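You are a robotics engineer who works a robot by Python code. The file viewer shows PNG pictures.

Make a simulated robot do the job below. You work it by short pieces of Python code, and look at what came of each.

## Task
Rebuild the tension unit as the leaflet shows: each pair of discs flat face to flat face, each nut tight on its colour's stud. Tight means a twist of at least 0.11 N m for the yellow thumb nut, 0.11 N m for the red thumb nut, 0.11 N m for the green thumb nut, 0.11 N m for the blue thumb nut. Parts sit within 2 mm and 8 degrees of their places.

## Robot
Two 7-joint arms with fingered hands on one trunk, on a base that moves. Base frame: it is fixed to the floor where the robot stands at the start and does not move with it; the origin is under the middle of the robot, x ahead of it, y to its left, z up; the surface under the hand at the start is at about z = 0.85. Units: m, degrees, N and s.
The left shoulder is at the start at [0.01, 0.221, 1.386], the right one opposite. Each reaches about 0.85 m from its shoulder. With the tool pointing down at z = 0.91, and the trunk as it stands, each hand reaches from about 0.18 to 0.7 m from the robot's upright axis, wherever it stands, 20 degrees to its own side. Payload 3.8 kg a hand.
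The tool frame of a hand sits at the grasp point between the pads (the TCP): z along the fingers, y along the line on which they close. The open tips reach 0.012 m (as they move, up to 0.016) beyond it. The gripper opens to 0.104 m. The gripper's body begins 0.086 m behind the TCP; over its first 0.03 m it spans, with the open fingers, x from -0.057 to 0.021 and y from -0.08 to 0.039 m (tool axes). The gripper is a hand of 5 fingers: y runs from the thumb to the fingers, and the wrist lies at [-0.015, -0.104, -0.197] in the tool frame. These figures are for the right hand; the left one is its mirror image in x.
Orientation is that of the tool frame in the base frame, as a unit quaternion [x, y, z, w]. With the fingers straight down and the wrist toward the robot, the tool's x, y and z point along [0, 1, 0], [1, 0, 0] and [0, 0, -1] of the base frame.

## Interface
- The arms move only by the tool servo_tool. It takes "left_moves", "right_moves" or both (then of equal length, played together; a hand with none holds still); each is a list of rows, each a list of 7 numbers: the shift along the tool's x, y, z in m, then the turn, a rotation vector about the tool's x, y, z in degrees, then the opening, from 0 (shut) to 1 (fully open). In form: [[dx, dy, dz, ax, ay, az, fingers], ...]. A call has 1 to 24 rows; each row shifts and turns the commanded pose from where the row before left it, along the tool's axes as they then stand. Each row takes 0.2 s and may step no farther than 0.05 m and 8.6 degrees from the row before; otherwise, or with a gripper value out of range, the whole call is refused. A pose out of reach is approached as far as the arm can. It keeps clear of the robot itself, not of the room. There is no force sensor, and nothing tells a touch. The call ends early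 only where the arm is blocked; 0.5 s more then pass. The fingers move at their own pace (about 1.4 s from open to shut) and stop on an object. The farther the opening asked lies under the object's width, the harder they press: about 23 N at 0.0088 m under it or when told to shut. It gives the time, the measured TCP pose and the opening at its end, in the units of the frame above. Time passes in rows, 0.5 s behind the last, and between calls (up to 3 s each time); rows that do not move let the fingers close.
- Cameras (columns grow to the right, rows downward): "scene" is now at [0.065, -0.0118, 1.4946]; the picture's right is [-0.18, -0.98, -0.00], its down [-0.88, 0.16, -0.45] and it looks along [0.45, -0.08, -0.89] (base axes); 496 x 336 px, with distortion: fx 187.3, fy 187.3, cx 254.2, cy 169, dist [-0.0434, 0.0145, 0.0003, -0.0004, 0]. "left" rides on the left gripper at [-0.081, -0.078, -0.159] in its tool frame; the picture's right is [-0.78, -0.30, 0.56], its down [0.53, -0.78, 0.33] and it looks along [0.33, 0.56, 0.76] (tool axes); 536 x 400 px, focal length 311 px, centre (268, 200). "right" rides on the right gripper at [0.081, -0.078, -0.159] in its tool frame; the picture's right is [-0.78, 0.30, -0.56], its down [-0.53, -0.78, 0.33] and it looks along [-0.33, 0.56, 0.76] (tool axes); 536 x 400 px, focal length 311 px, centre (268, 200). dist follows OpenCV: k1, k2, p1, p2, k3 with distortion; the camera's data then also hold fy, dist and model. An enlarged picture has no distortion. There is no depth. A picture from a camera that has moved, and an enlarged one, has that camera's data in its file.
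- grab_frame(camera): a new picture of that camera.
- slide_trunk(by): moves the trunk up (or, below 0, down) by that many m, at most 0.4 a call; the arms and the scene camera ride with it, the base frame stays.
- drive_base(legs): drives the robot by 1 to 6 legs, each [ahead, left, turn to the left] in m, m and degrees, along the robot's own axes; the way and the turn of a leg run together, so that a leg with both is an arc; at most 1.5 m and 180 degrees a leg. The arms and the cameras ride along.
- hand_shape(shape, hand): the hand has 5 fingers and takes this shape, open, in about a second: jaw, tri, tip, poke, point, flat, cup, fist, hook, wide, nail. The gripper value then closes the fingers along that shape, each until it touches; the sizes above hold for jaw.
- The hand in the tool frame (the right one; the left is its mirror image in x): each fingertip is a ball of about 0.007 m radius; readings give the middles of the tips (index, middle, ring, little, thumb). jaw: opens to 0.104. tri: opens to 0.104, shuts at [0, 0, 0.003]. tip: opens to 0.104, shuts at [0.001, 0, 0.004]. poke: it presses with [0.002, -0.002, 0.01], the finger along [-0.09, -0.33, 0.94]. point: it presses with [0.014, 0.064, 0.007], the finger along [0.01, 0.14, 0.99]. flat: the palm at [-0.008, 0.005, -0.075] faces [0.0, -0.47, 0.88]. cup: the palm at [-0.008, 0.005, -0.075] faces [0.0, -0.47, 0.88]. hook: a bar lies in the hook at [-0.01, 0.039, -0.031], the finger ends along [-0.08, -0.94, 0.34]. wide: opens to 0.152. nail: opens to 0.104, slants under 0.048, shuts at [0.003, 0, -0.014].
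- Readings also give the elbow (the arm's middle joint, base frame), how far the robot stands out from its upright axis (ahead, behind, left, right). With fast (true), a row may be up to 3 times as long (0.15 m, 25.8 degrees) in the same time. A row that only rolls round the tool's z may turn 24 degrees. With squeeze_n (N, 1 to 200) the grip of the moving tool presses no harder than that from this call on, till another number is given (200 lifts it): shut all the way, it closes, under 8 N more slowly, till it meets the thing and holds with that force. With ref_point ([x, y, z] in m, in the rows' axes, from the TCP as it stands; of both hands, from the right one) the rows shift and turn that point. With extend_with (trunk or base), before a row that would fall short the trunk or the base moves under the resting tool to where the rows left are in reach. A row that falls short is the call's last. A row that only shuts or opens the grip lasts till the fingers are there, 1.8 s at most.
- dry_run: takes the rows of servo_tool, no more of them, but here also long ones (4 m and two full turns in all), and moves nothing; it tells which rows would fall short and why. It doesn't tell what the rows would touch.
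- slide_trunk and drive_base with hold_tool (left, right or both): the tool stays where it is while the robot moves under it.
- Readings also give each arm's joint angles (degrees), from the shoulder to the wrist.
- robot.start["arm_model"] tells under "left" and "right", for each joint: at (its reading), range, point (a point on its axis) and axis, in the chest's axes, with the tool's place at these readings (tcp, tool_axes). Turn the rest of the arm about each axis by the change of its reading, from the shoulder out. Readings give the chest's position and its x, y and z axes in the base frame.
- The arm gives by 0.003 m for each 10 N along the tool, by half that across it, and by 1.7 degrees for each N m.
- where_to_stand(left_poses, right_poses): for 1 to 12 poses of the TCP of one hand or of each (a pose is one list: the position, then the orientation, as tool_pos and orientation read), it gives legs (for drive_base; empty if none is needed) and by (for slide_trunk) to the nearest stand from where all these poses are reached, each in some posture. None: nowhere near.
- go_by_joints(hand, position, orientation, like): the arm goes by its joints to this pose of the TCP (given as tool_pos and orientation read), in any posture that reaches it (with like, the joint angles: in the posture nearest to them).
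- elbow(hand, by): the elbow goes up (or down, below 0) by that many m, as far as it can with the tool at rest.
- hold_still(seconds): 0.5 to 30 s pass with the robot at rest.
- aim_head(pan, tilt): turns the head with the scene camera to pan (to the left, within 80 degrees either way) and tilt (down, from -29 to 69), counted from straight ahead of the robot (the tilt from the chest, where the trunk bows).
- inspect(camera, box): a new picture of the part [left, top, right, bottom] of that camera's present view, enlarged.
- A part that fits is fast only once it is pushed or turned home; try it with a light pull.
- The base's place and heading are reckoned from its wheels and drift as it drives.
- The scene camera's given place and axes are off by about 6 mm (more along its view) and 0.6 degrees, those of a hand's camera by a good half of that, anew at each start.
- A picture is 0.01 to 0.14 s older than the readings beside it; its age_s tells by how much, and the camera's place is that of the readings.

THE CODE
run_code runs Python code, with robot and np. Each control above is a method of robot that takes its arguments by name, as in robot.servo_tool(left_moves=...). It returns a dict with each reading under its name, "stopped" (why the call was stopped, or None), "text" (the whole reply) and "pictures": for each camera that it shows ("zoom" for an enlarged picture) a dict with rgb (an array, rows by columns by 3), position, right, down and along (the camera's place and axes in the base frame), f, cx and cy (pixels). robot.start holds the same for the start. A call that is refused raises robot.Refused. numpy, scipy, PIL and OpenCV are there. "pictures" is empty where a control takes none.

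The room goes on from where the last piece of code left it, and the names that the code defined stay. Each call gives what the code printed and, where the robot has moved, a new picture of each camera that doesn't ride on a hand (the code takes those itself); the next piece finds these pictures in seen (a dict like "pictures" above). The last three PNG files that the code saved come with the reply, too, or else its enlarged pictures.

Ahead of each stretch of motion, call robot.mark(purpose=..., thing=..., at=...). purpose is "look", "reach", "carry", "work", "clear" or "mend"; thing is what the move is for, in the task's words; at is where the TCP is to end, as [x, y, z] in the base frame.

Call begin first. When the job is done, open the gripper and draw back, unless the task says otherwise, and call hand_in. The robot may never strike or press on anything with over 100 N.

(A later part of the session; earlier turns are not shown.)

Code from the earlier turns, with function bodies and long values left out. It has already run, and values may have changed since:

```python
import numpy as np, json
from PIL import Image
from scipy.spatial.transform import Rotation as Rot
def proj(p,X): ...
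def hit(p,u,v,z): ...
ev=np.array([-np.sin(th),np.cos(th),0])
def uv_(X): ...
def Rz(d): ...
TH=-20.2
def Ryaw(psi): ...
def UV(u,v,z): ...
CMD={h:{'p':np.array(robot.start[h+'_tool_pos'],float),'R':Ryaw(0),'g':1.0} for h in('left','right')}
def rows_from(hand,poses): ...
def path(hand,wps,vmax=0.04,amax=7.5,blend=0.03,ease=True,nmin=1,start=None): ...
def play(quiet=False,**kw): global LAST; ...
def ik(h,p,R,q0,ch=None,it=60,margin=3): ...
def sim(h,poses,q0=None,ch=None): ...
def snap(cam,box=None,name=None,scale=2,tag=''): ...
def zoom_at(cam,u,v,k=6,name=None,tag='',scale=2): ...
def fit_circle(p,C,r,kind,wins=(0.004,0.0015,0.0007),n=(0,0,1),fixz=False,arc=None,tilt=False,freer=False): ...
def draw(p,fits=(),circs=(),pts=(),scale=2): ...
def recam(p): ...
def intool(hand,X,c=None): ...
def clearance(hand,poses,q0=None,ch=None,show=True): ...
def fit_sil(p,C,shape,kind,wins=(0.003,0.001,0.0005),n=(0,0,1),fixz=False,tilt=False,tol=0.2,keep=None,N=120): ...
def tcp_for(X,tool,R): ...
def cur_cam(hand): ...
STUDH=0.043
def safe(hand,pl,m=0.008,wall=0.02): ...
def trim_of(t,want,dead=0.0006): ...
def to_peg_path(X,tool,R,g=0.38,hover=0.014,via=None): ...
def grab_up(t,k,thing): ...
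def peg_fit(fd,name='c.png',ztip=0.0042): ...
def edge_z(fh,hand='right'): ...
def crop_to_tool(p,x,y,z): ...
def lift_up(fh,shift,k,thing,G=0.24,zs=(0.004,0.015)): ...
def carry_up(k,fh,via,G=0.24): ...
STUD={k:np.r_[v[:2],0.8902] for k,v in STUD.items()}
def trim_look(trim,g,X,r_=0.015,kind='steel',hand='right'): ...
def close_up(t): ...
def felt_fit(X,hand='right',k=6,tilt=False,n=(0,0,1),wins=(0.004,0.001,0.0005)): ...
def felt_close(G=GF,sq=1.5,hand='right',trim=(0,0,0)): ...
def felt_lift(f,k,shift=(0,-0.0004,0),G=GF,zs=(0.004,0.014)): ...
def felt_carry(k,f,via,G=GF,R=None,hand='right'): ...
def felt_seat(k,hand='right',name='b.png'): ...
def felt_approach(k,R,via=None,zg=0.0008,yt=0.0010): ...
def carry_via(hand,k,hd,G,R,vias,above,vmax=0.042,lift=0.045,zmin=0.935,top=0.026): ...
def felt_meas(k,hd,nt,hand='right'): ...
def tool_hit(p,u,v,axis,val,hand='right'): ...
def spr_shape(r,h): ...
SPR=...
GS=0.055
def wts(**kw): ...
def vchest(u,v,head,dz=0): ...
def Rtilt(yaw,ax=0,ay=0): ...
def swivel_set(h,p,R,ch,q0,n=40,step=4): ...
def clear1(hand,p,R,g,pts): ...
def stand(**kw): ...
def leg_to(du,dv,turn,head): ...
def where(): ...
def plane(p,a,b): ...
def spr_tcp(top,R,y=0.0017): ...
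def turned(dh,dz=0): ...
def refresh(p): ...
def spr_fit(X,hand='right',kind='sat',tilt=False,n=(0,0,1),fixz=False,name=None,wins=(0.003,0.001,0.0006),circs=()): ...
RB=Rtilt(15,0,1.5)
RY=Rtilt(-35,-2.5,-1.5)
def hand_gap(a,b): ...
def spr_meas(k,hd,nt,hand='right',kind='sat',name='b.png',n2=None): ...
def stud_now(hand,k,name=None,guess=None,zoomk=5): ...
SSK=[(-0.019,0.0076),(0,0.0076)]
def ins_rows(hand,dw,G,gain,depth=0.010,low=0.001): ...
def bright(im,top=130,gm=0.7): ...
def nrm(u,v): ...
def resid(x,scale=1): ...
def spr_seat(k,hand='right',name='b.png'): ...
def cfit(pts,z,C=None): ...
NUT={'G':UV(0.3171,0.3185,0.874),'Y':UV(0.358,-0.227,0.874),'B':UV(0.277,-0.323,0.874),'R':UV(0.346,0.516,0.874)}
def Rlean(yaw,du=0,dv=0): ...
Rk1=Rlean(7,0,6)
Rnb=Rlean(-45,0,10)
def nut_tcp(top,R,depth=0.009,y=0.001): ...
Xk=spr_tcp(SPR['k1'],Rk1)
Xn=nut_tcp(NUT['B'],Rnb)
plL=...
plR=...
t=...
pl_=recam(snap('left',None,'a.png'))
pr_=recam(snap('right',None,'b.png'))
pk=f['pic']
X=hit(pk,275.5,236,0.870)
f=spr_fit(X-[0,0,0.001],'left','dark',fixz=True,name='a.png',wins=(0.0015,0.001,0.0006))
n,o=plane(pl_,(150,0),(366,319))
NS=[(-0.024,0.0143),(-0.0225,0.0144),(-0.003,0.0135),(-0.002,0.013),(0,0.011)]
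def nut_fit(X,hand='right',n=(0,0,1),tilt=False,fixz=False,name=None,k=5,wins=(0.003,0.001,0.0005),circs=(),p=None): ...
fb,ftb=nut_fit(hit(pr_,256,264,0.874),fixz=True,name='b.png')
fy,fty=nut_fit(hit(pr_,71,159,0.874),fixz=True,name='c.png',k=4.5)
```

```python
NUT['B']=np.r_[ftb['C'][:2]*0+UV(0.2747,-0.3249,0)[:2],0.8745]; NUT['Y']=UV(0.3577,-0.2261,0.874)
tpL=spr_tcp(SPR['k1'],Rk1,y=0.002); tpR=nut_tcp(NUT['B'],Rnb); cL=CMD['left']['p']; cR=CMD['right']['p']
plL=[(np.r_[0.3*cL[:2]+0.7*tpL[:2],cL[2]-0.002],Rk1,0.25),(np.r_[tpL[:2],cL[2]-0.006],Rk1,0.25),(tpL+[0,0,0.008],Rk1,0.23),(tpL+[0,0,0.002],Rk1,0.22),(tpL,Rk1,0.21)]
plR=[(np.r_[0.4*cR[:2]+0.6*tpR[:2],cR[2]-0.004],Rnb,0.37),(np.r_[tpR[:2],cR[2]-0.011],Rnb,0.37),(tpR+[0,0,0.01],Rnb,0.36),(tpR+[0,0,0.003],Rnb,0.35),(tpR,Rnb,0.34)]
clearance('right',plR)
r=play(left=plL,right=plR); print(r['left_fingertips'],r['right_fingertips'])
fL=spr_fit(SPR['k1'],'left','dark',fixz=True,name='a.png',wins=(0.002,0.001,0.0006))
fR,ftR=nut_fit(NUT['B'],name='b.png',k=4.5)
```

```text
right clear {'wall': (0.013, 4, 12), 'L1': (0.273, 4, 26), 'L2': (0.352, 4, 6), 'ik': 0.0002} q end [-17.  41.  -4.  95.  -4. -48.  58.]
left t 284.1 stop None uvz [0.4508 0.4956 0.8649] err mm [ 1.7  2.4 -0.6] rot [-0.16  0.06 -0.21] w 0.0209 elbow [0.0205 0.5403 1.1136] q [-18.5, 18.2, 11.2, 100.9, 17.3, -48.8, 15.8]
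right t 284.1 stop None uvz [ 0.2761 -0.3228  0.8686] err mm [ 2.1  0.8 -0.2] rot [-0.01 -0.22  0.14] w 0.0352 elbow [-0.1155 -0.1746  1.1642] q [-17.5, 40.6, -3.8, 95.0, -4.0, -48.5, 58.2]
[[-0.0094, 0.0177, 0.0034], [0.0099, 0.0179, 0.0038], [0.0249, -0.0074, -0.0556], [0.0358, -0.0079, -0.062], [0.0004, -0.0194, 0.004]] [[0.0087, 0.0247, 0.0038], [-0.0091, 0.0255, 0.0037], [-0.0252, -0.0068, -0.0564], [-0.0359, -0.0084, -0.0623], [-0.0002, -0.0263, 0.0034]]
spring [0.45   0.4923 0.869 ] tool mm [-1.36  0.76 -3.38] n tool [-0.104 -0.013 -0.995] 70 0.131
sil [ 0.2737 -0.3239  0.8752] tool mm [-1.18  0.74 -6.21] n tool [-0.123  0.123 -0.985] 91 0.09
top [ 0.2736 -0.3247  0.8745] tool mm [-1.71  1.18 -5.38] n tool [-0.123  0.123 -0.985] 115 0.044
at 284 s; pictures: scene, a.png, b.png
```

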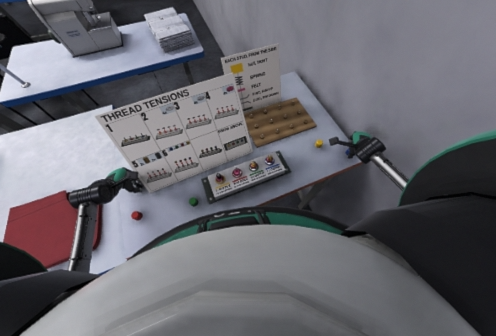

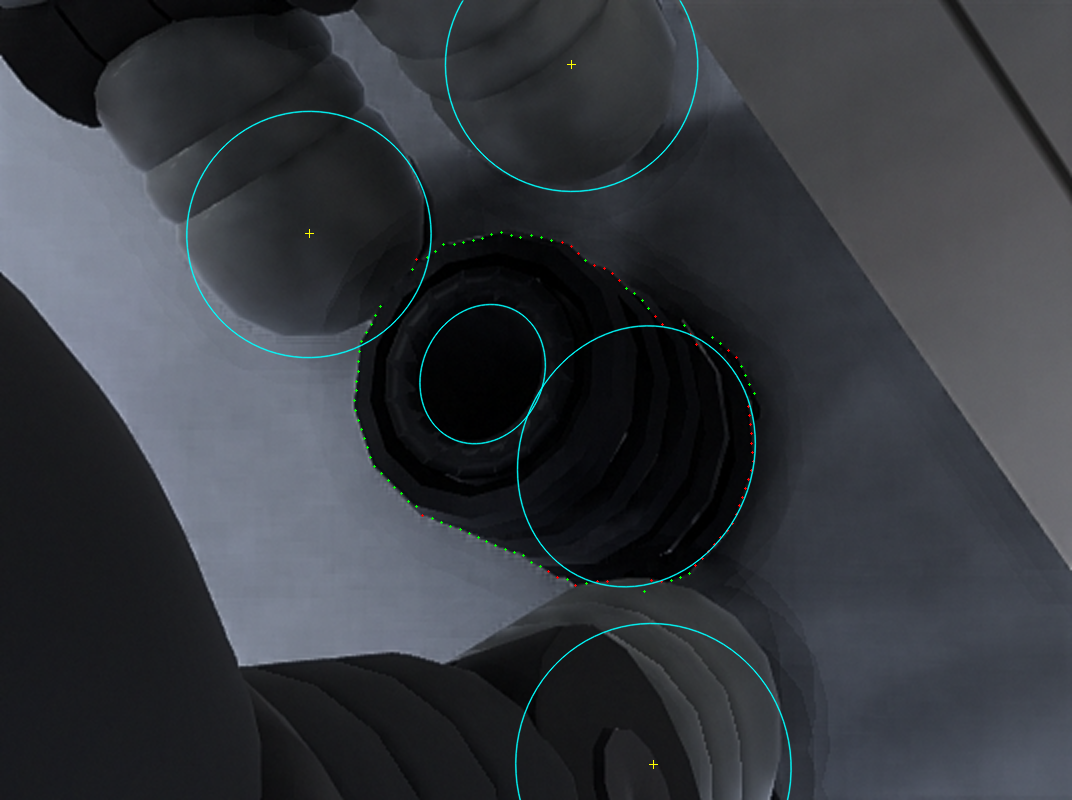

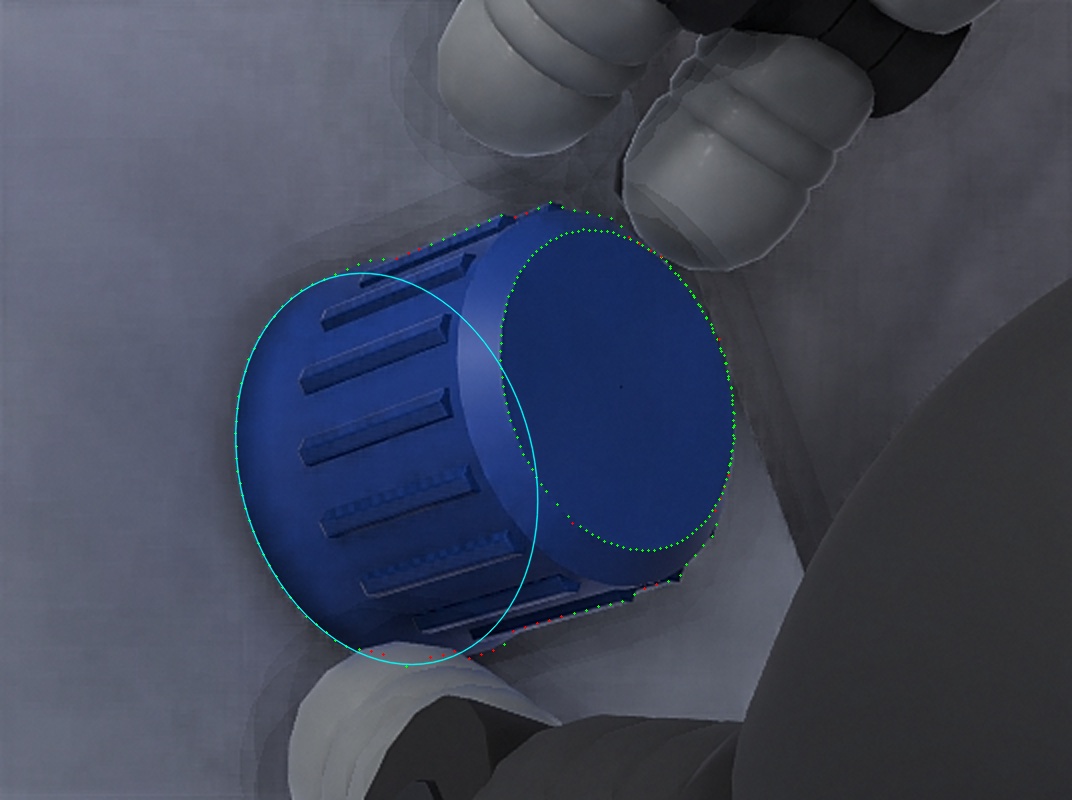

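```python
GN=0.12
cL=CMD['left']['p']+Rk1@np.array([-0.0003,-0.0006,0]); cR=CMD['right']['p']+Rnb@np.array([-0.0003,-0.0005,0])
r=play(left=[(cL,Rk1,0.14),(cL,Rk1,GS)],right=[(cR,Rnb,0.27),(cR,Rnb,GN)],squeeze_n=3); print(r['left_fingertips'],r['right_fingertips'])
fL=spr_fit(fL['C'],'left','dark',tilt=True,name='a.png',wins=(0.002,0.001,0.0006))
fR,ftR=nut_fit(ftR['C'],tilt=True,name='b.png',k=4.5)
```

```text
left t 285.8 stop None uvz [0.4509 0.4942 0.8659] err mm [2.4 1.4 0.4] rot [-0.16  0.06 -0.05] w 0.013 elbow [0.0205 0.5403 1.1136] q [-18.6, 18.0, 11.1, 101.1, 17.1, -48.9, 15.9]
right t 285.8 stop None uvz [ 0.274  -0.3231  0.8682] err mm [ 0.6  0.4 -0.6] rot [-0.03 -0.11  0.13] w 0.0215 elbow [-0.1161 -0.1759  1.1653] q [-17.8, 40.7, -3.6, 95.1, -4.0, -48.4, 58.3]
[[-0.008, 0.0116, 0.003], [0.0088, 0.012, 0.0028], [0.0252, -0.007, -0.0596], [0.0369, -0.0066, -0.0664], [0.0003, -0.0129, 0.002]] [[0.0087, 0.0178, 0.0039], [-0.0086, 0.0175, 0.0041], [-0.0247, -0.0075, -0.0573], [-0.0365, -0.0084, -0.0646], [0.0, -0.0188, 0.0033]]
spring [0.4485 0.4905 0.8753] tool mm [-3.38 -0.42 -9.5 ] n tool [-0.12   0.086 -0.989] 60 0.118
sil [ 0.2743 -0.3239  0.8753] tool mm [-0.49  1.68 -6.35] n tool [-0.13   0.129 -0.983] 91 0.099
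top [ 0.2742 -0.3245  0.8747] tool mm [-0.9   2.03 -5.62] n tool [-0.125  0.122 -0.985] 118 0.04
at 286 s; pictures: scene, a.png, b.png
```

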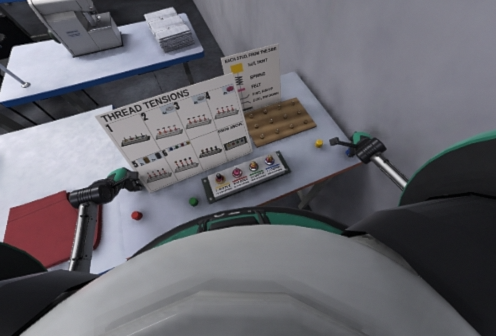

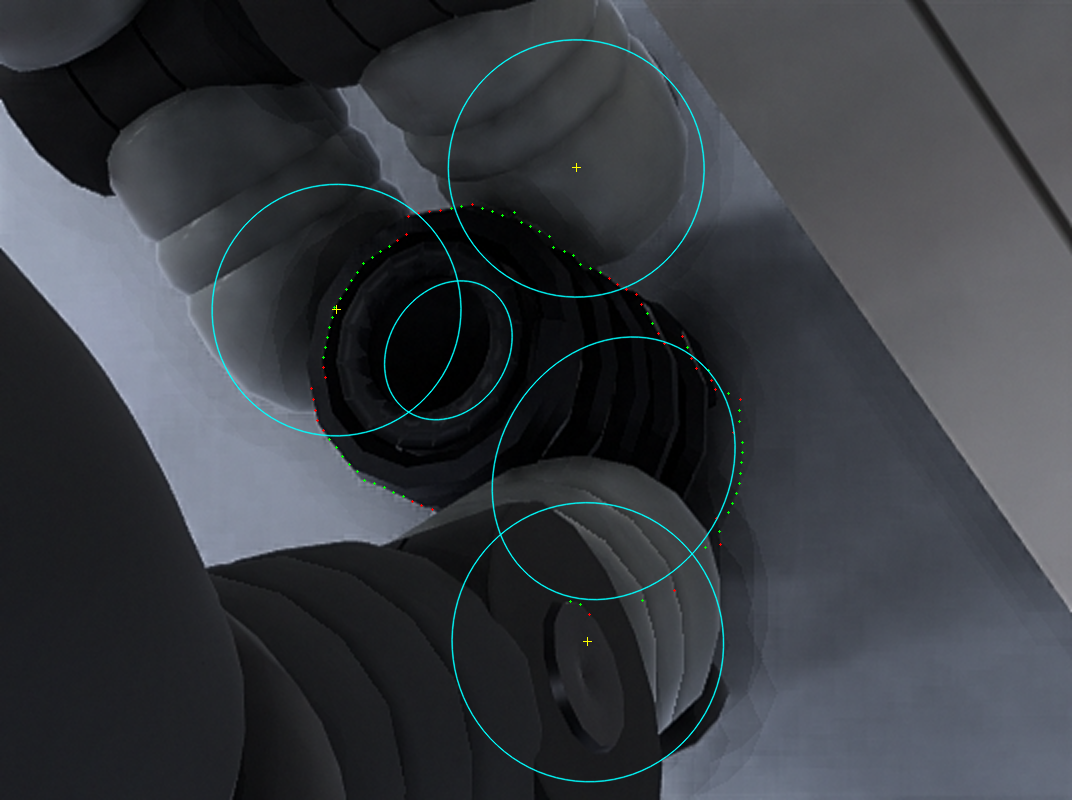

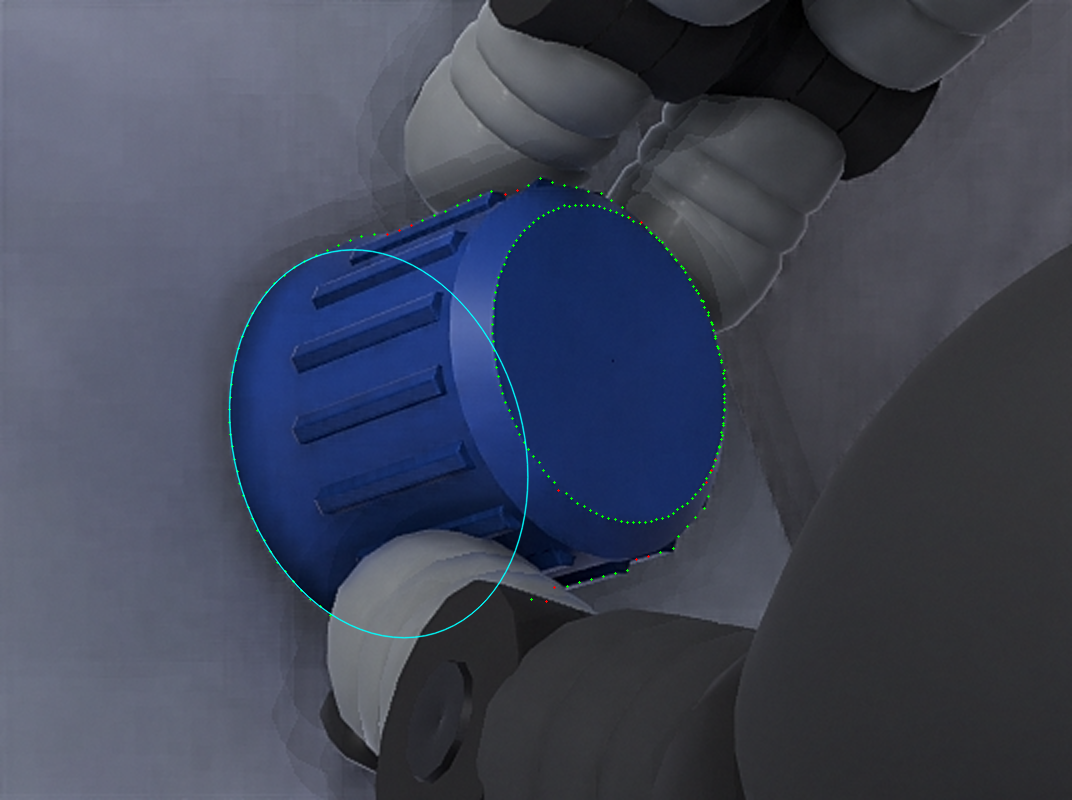

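```python
def stroke_sim(hand,k,q0,y0,ys,z=0.05):
    q=np.array(q0,float); P=STUD[k]+[0,0,z]; q,e,pts=ik(hand,P,Ryaw(y0+TH),q,it=200); out={}
    for seq in (np.arange(y0,ys[1]+1,6),np.arange(y0,ys[0]-1,-6)):
        qq=q.copy()
        for y in seq:
            R=Ryaw(y+TH); qn,e,pts=ik(hand,P,R,qq); sp=np.abs(qn-qq).max()/6; qq=qn; out[y]=(qq.copy(),e,pts,clear1(hand,P,R,0.35,pts),sp)
    for y in sorted(out):
        if (y-y0)%24==0: qq,e,pts,cl,sp=out[y]; print(y,qq.round(0),round(e,3),'elb',uv_(pts[3]).round(2),'L1',cl['L1'],'wall',cl['wall'][1],'rate',round(sp,1))
print('right B'); stroke_sim('right','B',[1,41,-34,115,25,-54,17],12,(-132,228))
print('right Y'); stroke_sim('right','Y',[1,41,-34,115,25,-54,17],12,(-132,228))
```

```text
right B
-132 [   8.  -20.  -10.   84.  -49. -111.  121.] 0.029 elb [0.05 0.09 1.12] L1 (0.061, 0.133) wall 0.408 rate 0.9
-108 [   6.  -16.  -17.   89.  -50. -111.  103.] 0.0 elb [0.04 0.08 1.11] L1 (0.066, 0.152) wall 0.395 rate 0.8
-84 [   2.   -5.  -27.   99.  -41. -104.   89.] 0.0 elb [0.   0.03 1.1 ] L1 (0.094, 0.19) wall 0.349 rate 0.6
-60 [ -2.   6. -30. 108. -33. -94.  74.] 0.0 elb [-0.03 -0.01  1.09] L1 (0.097, 0.224) wall 0.305 rate 0.6
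-36 [ -5.  17. -31. 114. -20. -82.  58.] 0.0 elb [-0.05 -0.07  1.1 ] L1 (0.088, 0.249) wall 0.253 rate 0.7
-12 [ -4.  28. -31. 117.  -2. -69.  41.] 0.0 elb [-0.06 -0.12  1.12] L1 (0.082, 0.261) wall 0.197 rate 0.9
12 [  1.  40. -33. 116.  21. -57.  20.] 0.0 elb [-0.05 -0.17  1.15] L1 (0.08, 0.263) wall 0.145 rate 0.0
36 [ 10.  47. -40. 111.  48. -49.  -9.] 0.0 elb [-0.02 -0.21  1.18] L1 (0.08, 0.255) wall 0.11 rate 1.4
60 [ 20.  48. -45. 102.  72. -54. -43.] 0.0 elb [ 0.01 -0.22  1.19] L1 (0.083, 0.238) wall 0.103 rate 1.4
84 [ 28.  43. -49.  93.  84. -68. -70.] 0.0 elb [ 0.04 -0.2   1.19] L1 (0.088, 0.21) wall 0.115 rate 1.0
108 [ 36.  37. -53.  83.  87. -82. -91.] 0.0 elb [ 0.08 -0.19  1.2 ] L1 (0.09, 0.174) wall 0.133 rate 0.8
132 [  43.   30.  -59.   74.   86.  -95. -111.] 0.0 elb [ 0.12 -0.16  1.2 ] L1 (0.097, 0.133) wall 0.156 rate 0.8
156 [  48.   25.  -66.   68.   82. -104. -129.] 0.0 elb [ 0.15 -0.14  1.21] L1 (0.082, 0.096) wall 0.178 rate 0.8
180 [  52.   21.  -73.   67.   77. -110. -147.] 0.0 elb [ 0.17 -0.13  1.22] L1 (0.064, 0.078) wall 0.194 rate 0.7
204 [  56.   20.  -82.   71.   71. -112. -163.] 0.0 elb [ 0.18 -0.12  1.23] L1 (0.074, 0.089) wall 0.199 rate 0.6
228 [  83.   15. -124.   82.   92.  -90. -169.] 0.013 elb [ 0.22 -0.11  1.32] L1 (0.061, 0.128) wall 0.205 rate 1.2
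right Y
-132 [  60.  -20.  -94.   10.   84. -105.  158.] 0.113 elb [0.21 0.08 1.25] L1 (0.055, 0.021) wall 0.395 rate 4.1
-108 [  10.  -19.  -43.   76.  -33. -111.  132.] 0.046 elb [0.05 0.1  1.12] L1 (0.066, 0.178) wall 0.415 rate 0.9
-84 [   9.  -19.  -47.   77.  -40. -111.  111.] 0.01 elb [0.05 0.1  1.12] L1 (0.088, 0.196) wall 0.418 rate 0.8
-60 [  0. -18. -45.  86. -50. -98.  86.] 0.0 elb [0.01 0.1  1.12] L1 (0.081, 0.224) wall 0.424 rate 0.8
-36 [ -1.  -8. -49.  97. -41. -89.  68.] 0.0 elb [-0.01  0.06  1.1 ] L1 (0.076, 0.249) wall 0.378 rate 0.8
-12 [  0.   2. -50. 104. -26. -79.  50.] 0.0 elb [-0.02  0.01  1.09] L1 (0.074, 0.259) wall 0.327 rate 0.8
12 [  5.  12. -51. 108.  -7. -69.  30.] 0.0 elb [-0.   -0.04  1.1 ] L1 (0.074, 0.254) wall 0.275 rate 0.0
36 [ 13.  19. -53. 107.  17. -62.   8.] 0.0 elb [ 0.02 -0.09  1.11] L1 (0.076, 0.233) wall 0.23 rate 1.0
60 [ 23.  23. -57. 102.  42. -59. -18.] 0.0 elb [ 0.06 -0.12  1.14] L1 (0.081, 0.201) wall 0.204 rate 1.2
84 [ 31.  22. -60.  93.  63. -64. -47.] 0.0 elb [ 0.1  -0.11  1.15] L1 (0.083, 0.164) wall 0.204 rate 1.2
108 [ 38.  16. -63.  82.  76. -75. -72.] 0.0 elb [ 0.13 -0.09  1.17] L1 (0.089, 0.127) wall 0.225 rate 1.0
132 [ 45.   9. -67.  69.  81. -87. -94.] 0.0 elb [ 0.17 -0.06  1.19] L1 (0.082, 0.096) wall 0.257 rate 0.9
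156 [  50.    1.  -73.   58.   82.  -97. -115.] 0.0 elb [ 0.19 -0.02  1.21] L1 (0.064, 0.079) wall 0.296 rate 0.9
180 [  55.   -7.  -79.   49.   79. -105. -135.] 0.0 elb [0.21 0.01 1.23] L1 (0.061, 0.076) wall 0.333 rate 0.8
204 [  57.  -12.  -87.   46.   75. -109. -154.] 0.0 elb [0.21 0.04 1.24] L1 (0.062, 0.089) wall 0.357 rate 0.7
228 [  68.  -15. -109.   52.   87. -103. -169.] 0.0 elb [0.23 0.05 1.27] L1 (0.055, 0.116) wall 0.365 rate 2.7
at 286 s; pictures: none, as the robot has not moved
```

```python
print('left R'); stroke_sim('left','R',[-17,12,-24,122,2,-62,6],-36,(-228,108))
print('left G'); stroke_sim('left','G',[-17,12,-24,122,2,-62,6],-36,(-228,108))
```

```text
left R
-228 [  55.   -2.  -83.   56.   71. -112. -155.] 0.0 elb [0.29 0.34 1.22] L1 (0.055, 0.116) wall 0.396 rate 0.7
-204 [  48.    0.  -66.   57.   67. -112. -138.] 0.0 elb [0.27 0.36 1.2 ] L1 (0.062, 0.089) wall 0.428 rate 0.8
-180 [  42.    5.  -58.   63.   69. -106. -119.] 0.0 elb [0.26 0.39 1.18] L1 (0.061, 0.076) wall 0.469 rate 0.8
-156 [ 35.  10. -50.  73.  69. -97. -99.] 0.0 elb [0.24 0.42 1.16] L1 (0.064, 0.079) wall 0.513 rate 0.8
-132 [ 27.  15. -44.  84.  65. -87. -79.] 0.0 elb [0.22 0.46 1.14] L1 (0.082, 0.097) wall 0.552 rate 0.8
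-108 [ 18.  18. -39.  95.  56. -77. -58.] 0.0 elb [0.18 0.48 1.12] L1 (0.089, 0.127) wall 0.579 rate 0.9
-84 [  8.  18. -36. 104.  40. -69. -35.] 0.0 elb [0.14 0.49 1.11] L1 (0.083, 0.164) wall 0.589 rate 1.0
-60 [ -1.  12. -33. 110.  18. -66. -13.] 0.0 elb [0.09 0.48 1.1 ] L1 (0.081, 0.201) wall 0.582 rate 1.0
-36 [ -9.   3. -32. 112.  -8. -66.   8.] 0.0 elb [0.04 0.44 1.09] L1 (0.076, 0.233) wall 0.557 rate 0.0
-12 [-14.  -8. -32. 110. -32. -68.  29.] 0.0 elb [0.   0.39 1.1 ] L1 (0.074, 0.254) wall 0.52 rate 1.0
12 [-15. -18. -32. 103. -52. -74.  52.] 0.0 elb [-0.01  0.34  1.12] L1 (0.074, 0.259) wall 0.477 rate 0.9
36 [ -6. -19. -36.  94. -56. -92.  77.] 0.0 elb [0.03 0.33 1.11] L1 (0.076, 0.249) wall 0.435 rate 1.0
60 [   5.  -19.  -37.   82.  -49. -109.  102.] 0.0 elb [0.08 0.31 1.12] L1 (0.081, 0.224) wall 0.401 rate 1.0
84 [   7.  -20.  -34.   79.  -43. -112.  122.] 0.029 elb [0.09 0.31 1.12] L1 (0.088, 0.201) wall 0.407 rate 0.8
108 [   9.  -20.  -29.   76.  -32. -112.  145.] 0.059 elb [0.1  0.31 1.12] L1 (0.066, 0.171) wall 0.419 rate 1.0
left G
-228 [  60.  -20.  -90.   30.   78. -106. -162.] 0.004 elb [0.26 0.26 1.26] L1 (0.055, 0.129) wall 0.336 rate 0.7
-204 [  54.  -18.  -65.   29.   63. -107. -146.] 0.0 elb [0.25 0.27 1.24] L1 (0.062, 0.093) wall 0.363 rate 1.0
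-180 [  48.   -9.  -57.   43.   66. -103. -122.] 0.0 elb [0.26 0.32 1.21] L1 (0.061, 0.076) wall 0.404 rate 0.9
-156 [  40.   -2.  -50.   59.   65.  -95. -100.] 0.0 elb [0.25 0.36 1.18] L1 (0.064, 0.079) wall 0.448 rate 0.9
-132 [ 31.   4. -45.  73.  60. -86. -79.] 0.0 elb [0.22 0.4  1.15] L1 (0.082, 0.097) wall 0.487 rate 0.9
-108 [ 22.   8. -42.  86.  50. -76. -57.] 0.0 elb [0.19 0.42 1.12] L1 (0.089, 0.127) wall 0.514 rate 1.0
-84 [ 12.   7. -39.  95.  33. -69. -33.] 0.0 elb [0.15 0.43 1.11] L1 (0.083, 0.164) wall 0.524 rate 1.0
-60 [  3.   3. -37. 101.  11. -66. -10.] 0.0 elb [0.1  0.42 1.1 ] L1 (0.081, 0.201) wall 0.517 rate 1.0
-36 [ -4.  -6. -36. 102. -14. -66.  12.] 0.0 elb [0.05 0.39 1.1 ] L1 (0.076, 0.233) wall 0.492 rate 0.0
-12 [ -8. -15. -36.  98. -38. -69.  35.] 0.0 elb [0.02 0.35 1.11] L1 (0.074, 0.254) wall 0.455 rate 1.0
12 [ -5. -20. -39.  90. -51. -80.  62.] 0.0 elb [0.03 0.32 1.12] L1 (0.074, 0.259) wall 0.412 rate 1.2
36 [  7. -20. -44.  78. -46. -99.  89.] 0.0 elb [0.09 0.31 1.12] L1 (0.076, 0.25) wall 0.37 rate 1.1
60 [  18.  -20.  -48.   68.  -32. -111.  116.] 0.01 elb [0.13 0.29 1.14] L1 (0.081, 0.229) wall 0.346 rate 0.8
84 [  56.  -16.  -92.   49.   52. -111.  166.] 0.0 elb [0.26 0.28 1.24] L1 (0.088, 0.202) wall 0.317 rate 0.6
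108 [  51.  -20.  -70.   35.   40. -112.  169.] 0.027 elb [0.24 0.26 1.23] L1 (0.07, 0.146) wall 0.33 rate 1.2
at 286 s; pictures: none, as the robot has not moved
```

```python
robot.mark(purpose='carry',thing='black spring',at=(STUD['R']+[0,0,0.03]).tolist())
hdL=np.array([-0.0006,0.003,-0.0045]); ntL=np.array([-0.055,0.04,-0.997]); hdR=intool('right',ftR['C']); ntR=Rnb.T@ftR['n']
cL=CMD['left']['p']; cR=CMD['right']['p']; RY=Rtilt(-40,-2,-2.5); print(RY@ntL)
tpL=tcp_for(STUD['R']+[0,0,STUDH+0.007],hdL-0.019*ntL,RY)
plL=[(cL+UV(0,0.001,0.006),Rk1,GS)]
plL+=path('left',[(cL+UV(0,0.016,0.04),Rk1,GS),(UV(0.385,0.495,0.965),Rk1,GS),(UV(0.35,0.30,0.98),RY,GS),(tpL+[0,0,0.022],RY,GS),(tpL+[0,0,0.002],RY,GS)],vmax=0.042,blend=0.015,start={'p':plL[0][0],'R':Rk1,'g':GS})+[(tpL,RY,GS)]
Rw=Rz(95)@Rnb; PW=UV(0.32,-0.135,0.975)
plR=[(cR+UV(0,0.001,0.006),Rnb,GN)]
plR+=path('right',[(cR+UV(0.003,0.035,0.05),Rnb,GN),(PW,Rw,GN)],vmax=0.03,amax=7.5,blend=0.015,start={'p':plR[0][0],'R':Rnb,'g':GN})
print(len(plL),len(plR)); safe('left',plL); safe('right',plR,wall=0.012)
n=max(len(plL),len(plR)); pad=lambda pl:pl+[pl[-1]]*(n-len(pl))
print('gap',min(hand_gap(a,b) for a,b in zip(pad(plL),pad(plR))))
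t=robot.dry_run(left_moves=rows_from('left',pad(plL)),right_moves=rows_from('right',pad(plR)))['text']; print(t[:200]); assert 'every row' in t
r=play(left=plL,right=plR); print(r['left_fingertips'],r['right_fingertips'])
dwL,fsL,fL=spr_meas('R',hdL,ntL,'left','dark',name='a.png'); print('stud tip in tool',intool('left',fsL['C']+[0,0,STUDH])*1000)
for n0 in((-0.02,0.02,-1),(-0.04,0.04,-1),(-0.06,0.06,-1)):
    n0=RY@np.array(n0); n0/=np.linalg.norm(n0); f=fit_sil(fL['pic'],fL['C'],SSK,'dark',wins=(0.001,0.0006),n=n0,tol=0.25); print(intool('left',f['C'])*1000,intool('left',f['C']-0.019*n0)*1000,f['ni'])
c=CMD['right']; fR,ftR=nut_fit(c['p']+c['R']@hdR,n=c['R']@ntR,tilt=True,name='b.png',k=4.5)
```

```text
[-0.0073 -0.0102  0.9992]
18 18
left clear {'wall': (0.485, 16, 6), 'L1': (0.011, 0, 20), 'L2': (0.293, 17, 1), 'ik': 0.0001} q end [ -8.   9. -33. 115.   1. -65.   8.]
right clear {'wall': (0.014, 0, 12), 'L1': (0.205, 17, 5), 'L2': (0.318, 17, 0), 'ik': 0.0002} q end [ 10.  76. -41. 106. 105. -31. -65.]
gap 0.19793357277672832
every row is in reach
left fingertips at the last pose, as now bent (base frame): [[0.372, -0.003, 0.953], [0.388, 0.005, 0.952], [0.393, 0.034, 1.014], [0.403, 0.04, 1.019], [0.367, 0.022, 0.953]]
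ri
left t 289.9 stop None uvz [0.3467 0.1407 0.9543] err mm [ 2.   1.8 -0.3] rot [ 0.07 -0.05  0.06] w 0.013 elbow [0.0674 0.4794 1.0953] q [-5.3, 12.8, -35.4, 116.1, 1.8, -65.5, 12.7]
right t 289.9 stop None uvz [ 0.3214 -0.1341  0.9744] err mm [ 1.4  0.9 -0.6] rot [ 0.06 -0.01  0.07] w 0.0181 elbow [-0.0653 -0.2786  1.2997] q [9.1, 75.6, -39.5, 106.5, 104.3, -31.2, -64.2]
[[-0.008, 0.0116, 0.003], [0.0088, 0.012, 0.0028], [0.0252, -0.007, -0.0596], [0.0369, -0.0066, -0.0664], [0.0003, -0.0129, 0.002]] [[0.0083, 0.0174, 0.0046], [-0.0076, 0.0181, 0.004], [-0.0254, -0.0058, -0.0608], [-0.0372, -0.0063, -0.0658], [0.0005, -0.0178, 0.0033]]
stud R [0.3485 0.1363 0.888 ] ni 88 rms 0.061 vs map [ 1.8 -0.7 -2.2]
spring [0.3449 0.1374 0.9612] tool mm [-1.37  1.34 -6.54] n tool [-0.13  -0.089 -0.987] 77 0.096
stud top - hole (world mm) [  0.4875  -1.0646 -11.8743] axis [-0.137  0.064  0.988]
stud tip in tool [ 1.4509  3.7455 23.6275]
[ 2.7731  5.6477 -0.0658] [ 3.1529  5.2679 18.9266] 70
[ 0.2931  3.3408 -4.303 ] [ 1.0519  2.582  14.6667] 68
[-0.06    3.1488 -4.7682] [ 1.0759  2.0129 14.1638] 69
sil [ 0.3206 -0.1341  0.9799] tool mm [-0.46  1.66 -4.67] n tool [-0.115  0.115 -0.987] 84 0.092
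top [ 0.3207 -0.1341  0.9799] tool mm [-0.54  1.73 -4.74] n tool [-0.111  0.117 -0.987] 116 0.037
at 290 s; pictures: scene, a.png, b.png
```

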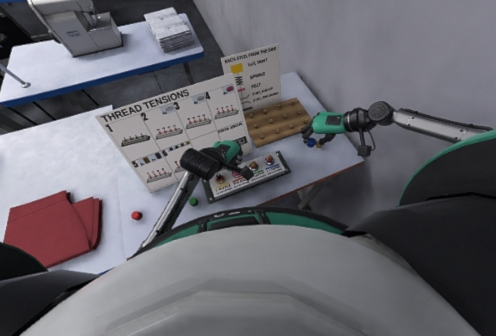

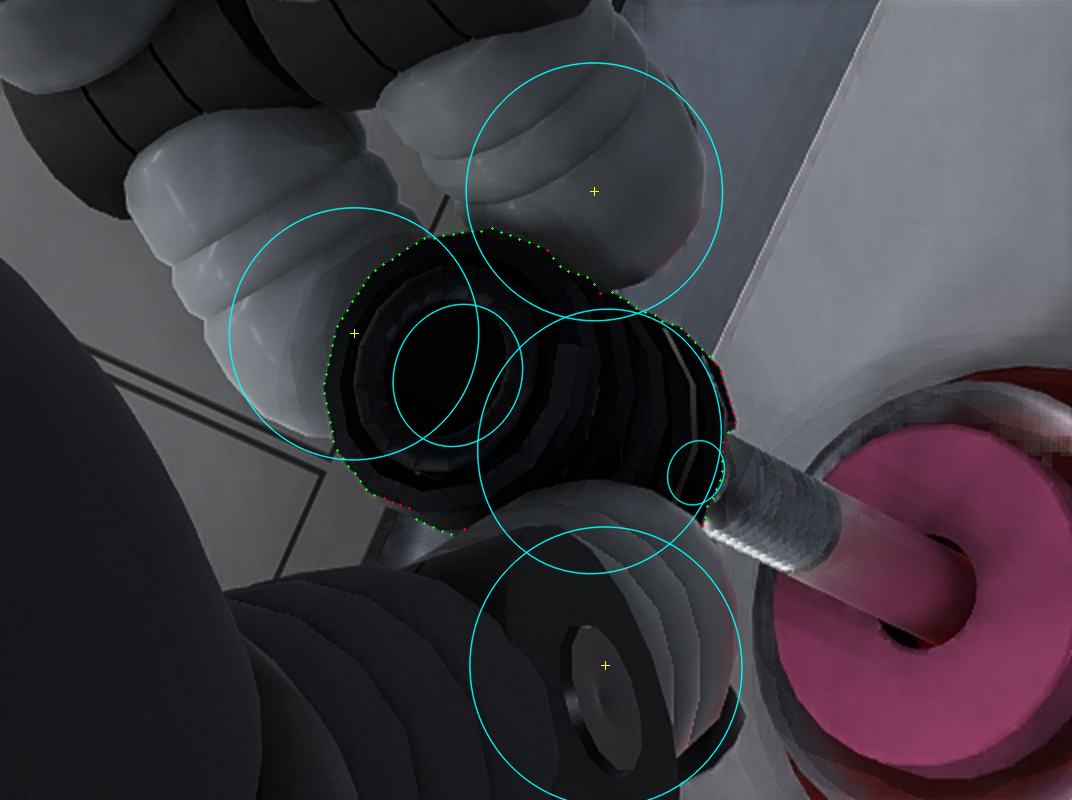

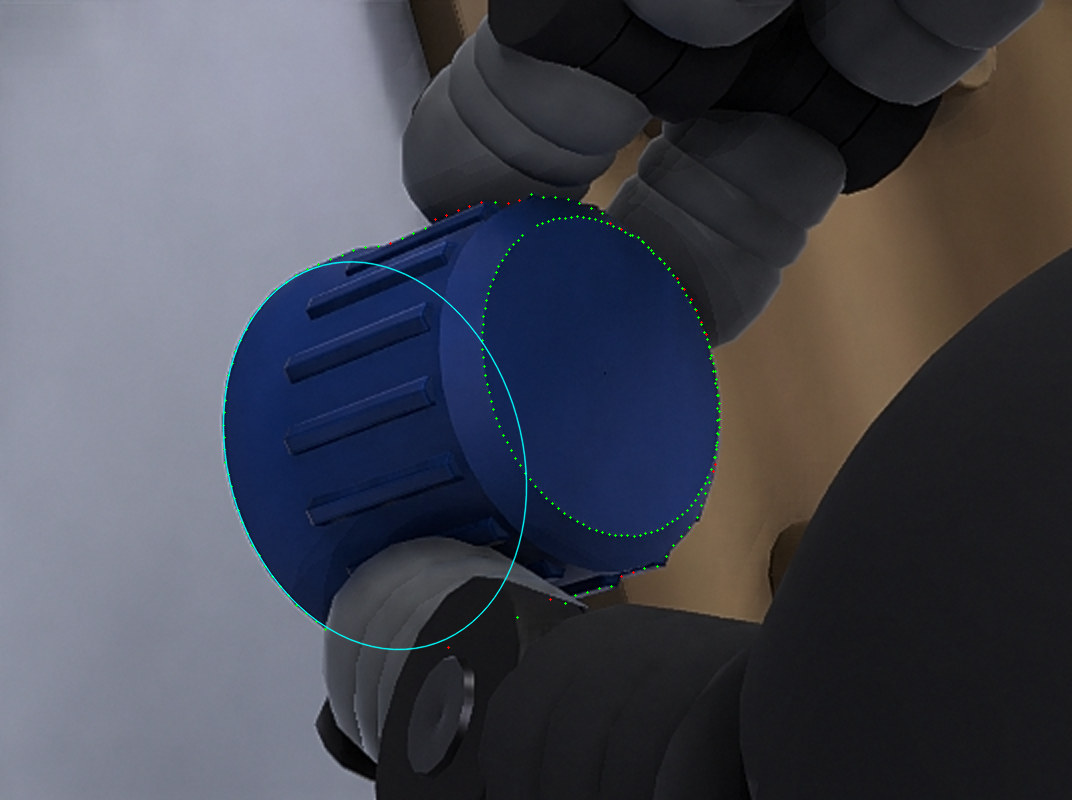

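```python
hb=np.array([0.00105,0.00285,0.0145]); RY2=Rtilt(-40,2.5,-3.8); tip=fsL['C']+[0,0,STUDH]; c=CMD['left']
b0=c['p']+c['R']@hb; bt=b0+np.r_[(tip-b0)[:2]*0.75,0]; gap=b0[2]-tip[2]-0.0008; print(gap)
Rh=Rtilt(-40,0.5,-3.2)
plL=[(tcp_for((b0+bt)/2-[0,0,0.002],hb,Rh),Rh,GS)]+[(tcp_for(bt-[0,0,z],hb,RY2),RY2,GS) for z in (gap-0.004,gap-0.0015,gap+0.002,gap+0.006,gap+0.010)]
r=play(left=plL)
c=CMD['left']; fs=stud_now('left','R'); print('stud tip in tool',intool('left',fs['C']+[0,0,STUDH])*1000)
fL=spr_fit(c['p']+c['R']@hdL,'left','dark',tilt=True,n=c['R']@ntL,name='a.png',wins=(0.0015,0.001,0.0006),circs=[(fs['C']+[0,0,STUDH],0.0019)])
```

```text
0.00829947500639785
left t 291.4 stop None uvz [0.3472 0.1387 0.9376] err mm [0.7 0.9 1.1] rot [-0.04 -0.09 -0.03] w 0.013 elbow [0.0862 0.4769 1.0956] q [-1.7, 12.8, -36.1, 111.2, 5.8, -67.4, 13.0]
stud R [0.3479 0.1363 0.8892] ni 77 rms 0.058 vs map [ 1.2 -0.7 -1. ]
stud tip in tool [-0.0013  2.2319  4.2056]
spring [0.3473 0.1365 0.9436] tool mm [-1.    1.23 -7.15] n tool [-0.009 -0.025 -1.   ] 76 0.1
at 291 s; pictures: scene, a.png
```

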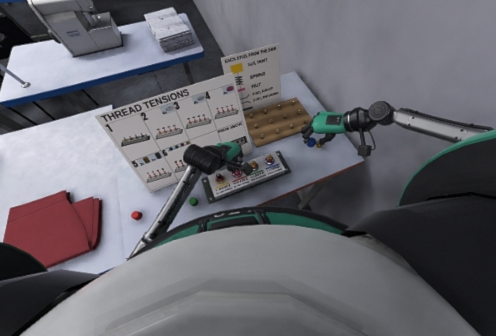

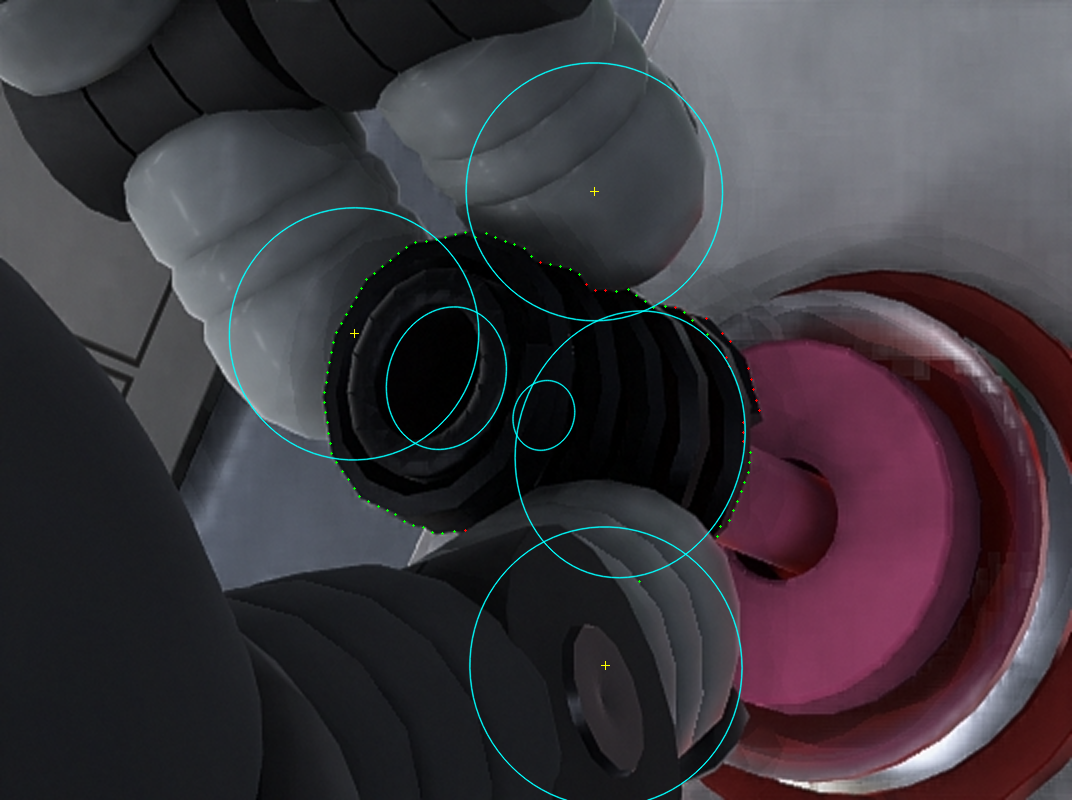

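```python
c=CMD['left']['p']; e=np.r_[c[:2],STUD['R'][2]+0.0295]
r=play(left=[(c+(e-c)*s,RY2,GS) for s in(0.35,0.7,1)]+[(e,RY2,0.16),(e,RY2,0.27)])
spr_seat('R','left','a.png')
p=snap('scene',[198,145,295,210],'b.png')
```

```text
left t 293.5 stop None uvz [0.3498 0.1383 0.9202] err mm [3.3 0.5 0.5] rot [-0.04 -0.09 -0.03] w 0.0286 elbow [0.0814 0.4755 1.0988] q [-2.0, 12.8, -36.2, 108.6, 5.6, -64.5, 12.8]
base [0.3463 0.1361 0.8893] 63
at 293 s; pictures: scene, a.png, b.png
```

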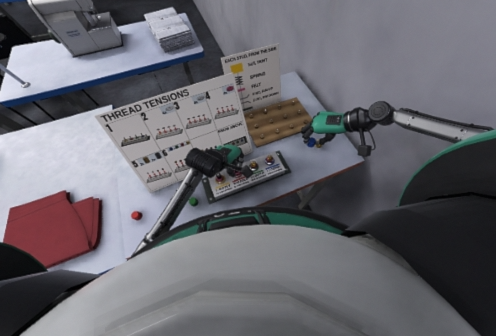

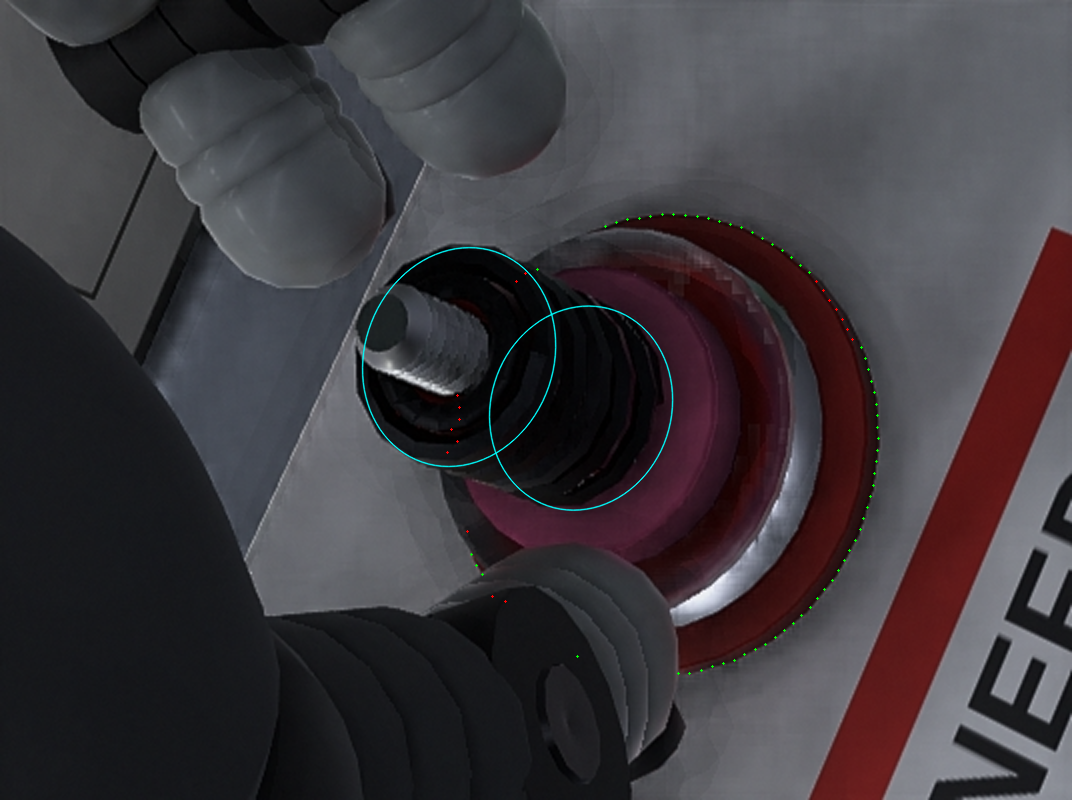

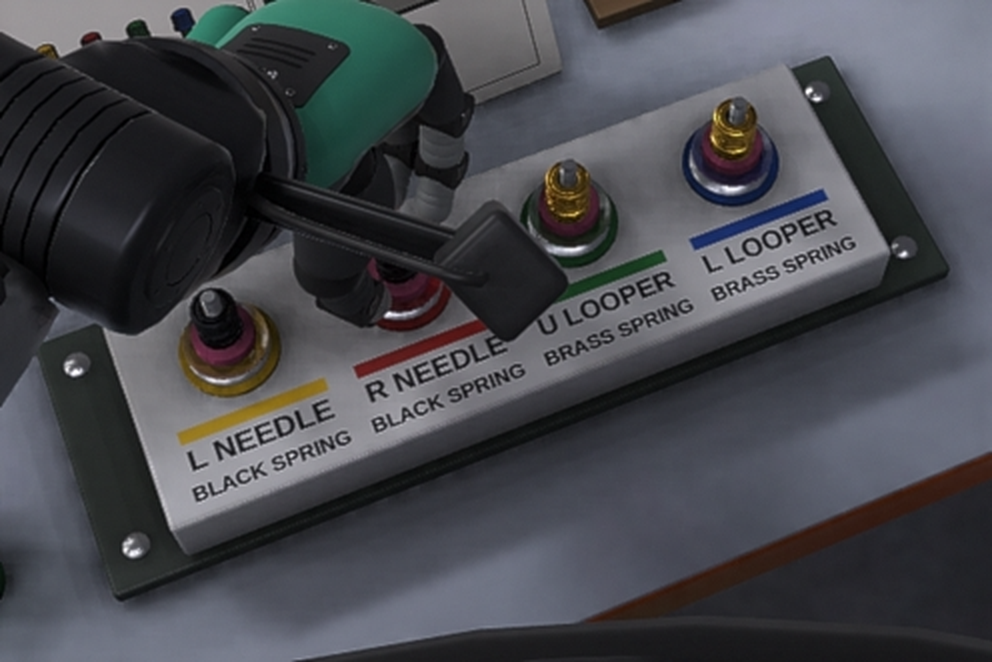

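```python
hdR=intool('right',ftR['C']); ntR=CMD['right']['R'].T@(ftR['n']+fR['n'])/2; ntR/=np.linalg.norm(ntR)
def upright(R,nt):
    n=R@nt; ax=np.cross(n,[0,0,1]); s=np.linalg.norm(ax)
    return R if s<1e-9 else Rot.from_rotvec(ax/s*np.arcsin(s)).as_matrix()@R
RnB=upright(Rz(70)@CMD['right']['R'],ntR); hbR=hdR-0.024*ntR
tpR=tcp_for(STUD['B']+[0,0,STUDH+0.006],hbR,RnB)
RgL=Rtilt(-25); tpG=nut_tcp(NUT['G'],RgL)
plR=path('right',[(tpR+UV(-0.004,-0.03,0.018),Rz(-12)@RnB,GN),(tpR+[0,0,0.012],RnB,GN),(tpR+[0,0,0.002],RnB,GN)],vmax=0.03,blend=0.012)+[(tpR,RnB,GN)]
plL=path('left',[(np.r_[CMD['left']['p'][:2],0.966],RY2,0.3),(UV(0.325,0.27,0.966),RgL,0.37),(tpG+[0,0,0.06],RgL,0.37),(tpG+[0,0,0.028],RgL,0.37)],vmax=0.04,blend=0.015,nmin=len(plR)-2)
print(len(plL),len(plR)); safe('left',plL); safe('right',plR)
n=max(len(plL),len(plR)); pad=lambda pl:pl+[pl[-1]]*(n-len(pl))
print('gap',min(hand_gap(a,b) for a,b in zip(pad(plL),pad(plR))))
t=robot.dry_run(left_moves=rows_from('left',pad(plL)),right_moves=rows_from('right',pad(plR)))['text']; print(t[:200])
q=sim('right',plR)[-1][0]; C=STUD['B']+[0,0,STUDH]
for a in range(0,-220,-20):
    R=Rz(a)@RnB
    for b in(10,0): q,e,pts=ik('right',tcp_for(C,hbR,Rz(min(0,a+b))@RnB),Rz(min(0,a+b))@RnB,q)
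    print(120+a,q.round(0),round(e,4),uv_(pts[3]).round(2))
```

```text
11 13
left clear {'wall': (0.48, 0, 6), 'L1': (0.075, 0, 1), 'L2': (0.278, 0, 1), 'ik': 0} q end [-30.  31. -18. 124.   1. -50.  24.]
right clear {'wall': (0.043, 0, 38), 'L1': (0.109, 12, 25), 'L2': (0.289, 12, 15), 'ik': 0.0001} q end [  39.   38.  -55.   79.   97.  -87. -108.]
gap 0.17728407795269246
every row is in reach
left fingertips at the last pose, as now bent (base frame): [[0.417, 0.169, 0.893], [0.43, 0.182, 0.893], [0.422, 0.213, 0.953], [0.429, 0.221, 0.96], [0.393, 0.206, 0.893]]
righ
120 [  39.   37.  -55.   78.   96.  -87. -108.] 0.0001 [ 0.09 -0.19  1.2 ]
100 [ 31.  44. -50.  88.  96. -72. -93.] 0.0 [ 0.05 -0.21  1.2 ]
80 [ 24.  50. -48.  99.  91. -56. -74.] 0.0001 [ 0.02 -0.23  1.21]
60 [ 18.  55. -48. 108.  75. -41. -47.] 0.0 [-0.01 -0.24  1.22]
40 [  9.  54. -43. 115.  44. -38.  -9.] 0.0 [-0.04 -0.23  1.2 ]
20 [ -1.  45. -35. 120.  16. -48.  18.] 0.0001 [-0.06 -0.19  1.17]
0 [ -7.  33. -32. 121.  -5. -61.  33.] 0.0 [-0.07 -0.14  1.13]
-20 [ -8.  20. -33. 119. -23. -74.  46.] 0.0 [-0.07 -0.08  1.11]
-40 [ -6.   9. -33. 113. -36. -85.  57.] 0.0 [-0.05 -0.03  1.09]
-60 [ -2.  -1. -31. 104. -46. -96.  69.] 0.0 [-0.02  0.02  1.09]
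-80 [   3.   -9.  -27.   95.  -52. -106.   81.] 0.0 [0.01 0.05 1.1 ]
at 293 s; pictures: scene
```

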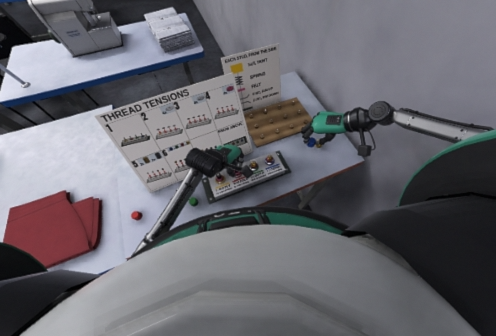

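```python
robot.mark(purpose='carry',thing='blue thumb nut',at=(tpR-[0,0,0.012]).tolist())
r=play(left=plL,right=plR); print(r['right_fingertips'])
fsR=stud_now('right','B','a.png')
c=CMD['right']; fR,ftR=nut_fit(c['p']+c['R']@hdR,n=c['R']@ntR,tilt=True,name='b.png',k=4.5,wins=(0.001,0.0005))
nR=(fR['n']+ftR['n'])/2; dwR=fsR['C']+[0,0,STUDH]-(ftR['C']-0.024*nR); print('tip - hole',dwR*1000,'axis',nR)
fG,ftG=nut_fit(NUT['G'],'left',name='c.png',wins=(0.005,0.002,0.001,0.0005))
```

```text
left t 296.4 stop None uvz [0.3187 0.3203 0.8965] err mm [2.5 1.4 0. ] rot [ 0.    0.   -0.13] w 0.0389 elbow [-0.0104  0.5931  1.1507] q [-30.4, 30.6, -17.7, 124.4, 1.5, -50.0, 23.4]
right t 296.4 stop None uvz [0.3492 0.006  0.9591] err mm [1.9 0.  0.8] rot [ 0.14 -0.04 -0.11] w 0.0181 elbow [ 0.0967 -0.1937  1.2068] q [39.0, 37.3, -54.5, 78.9, 96.7, -86.9, -107.5]
[[0.0083, 0.0174, 0.0046], [-0.0076, 0.0181, 0.004], [-0.0254, -0.0058, -0.0608], [-0.0372, -0.0063, -0.0658], [0.0005, -0.0178, 0.0033]]
stud B [0.3457 0.0066 0.8896] ni 84 rms 0.058 vs map [-1.  -0.4 -0.6]
sil [0.346  0.0059 0.9642] tool mm [ 0.45  1.28 -5.94] n tool [-0.091  0.124 -0.988] 81 0.105
top [0.3467 0.007  0.9631] tool mm [-0.53  1.69 -4.65] n tool [-0.109  0.113 -0.988] 118 0.041
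tip - hole [-1.3928  0.0248 -6.5104] axis [-0.013   0.0001  0.9999]
sil [0.3137 0.3176 0.8733] tool mm [-2.24 -1.71 23.21] n tool [ 0.  0. -1.] 101 0.095
top [0.3135 0.3175 0.8738] tool mm [-2.43 -1.87 22.74] n tool [ 0.  0. -1.] 118 0.029
at 296 s; pictures: scene, a.png, b.png, c.png
```

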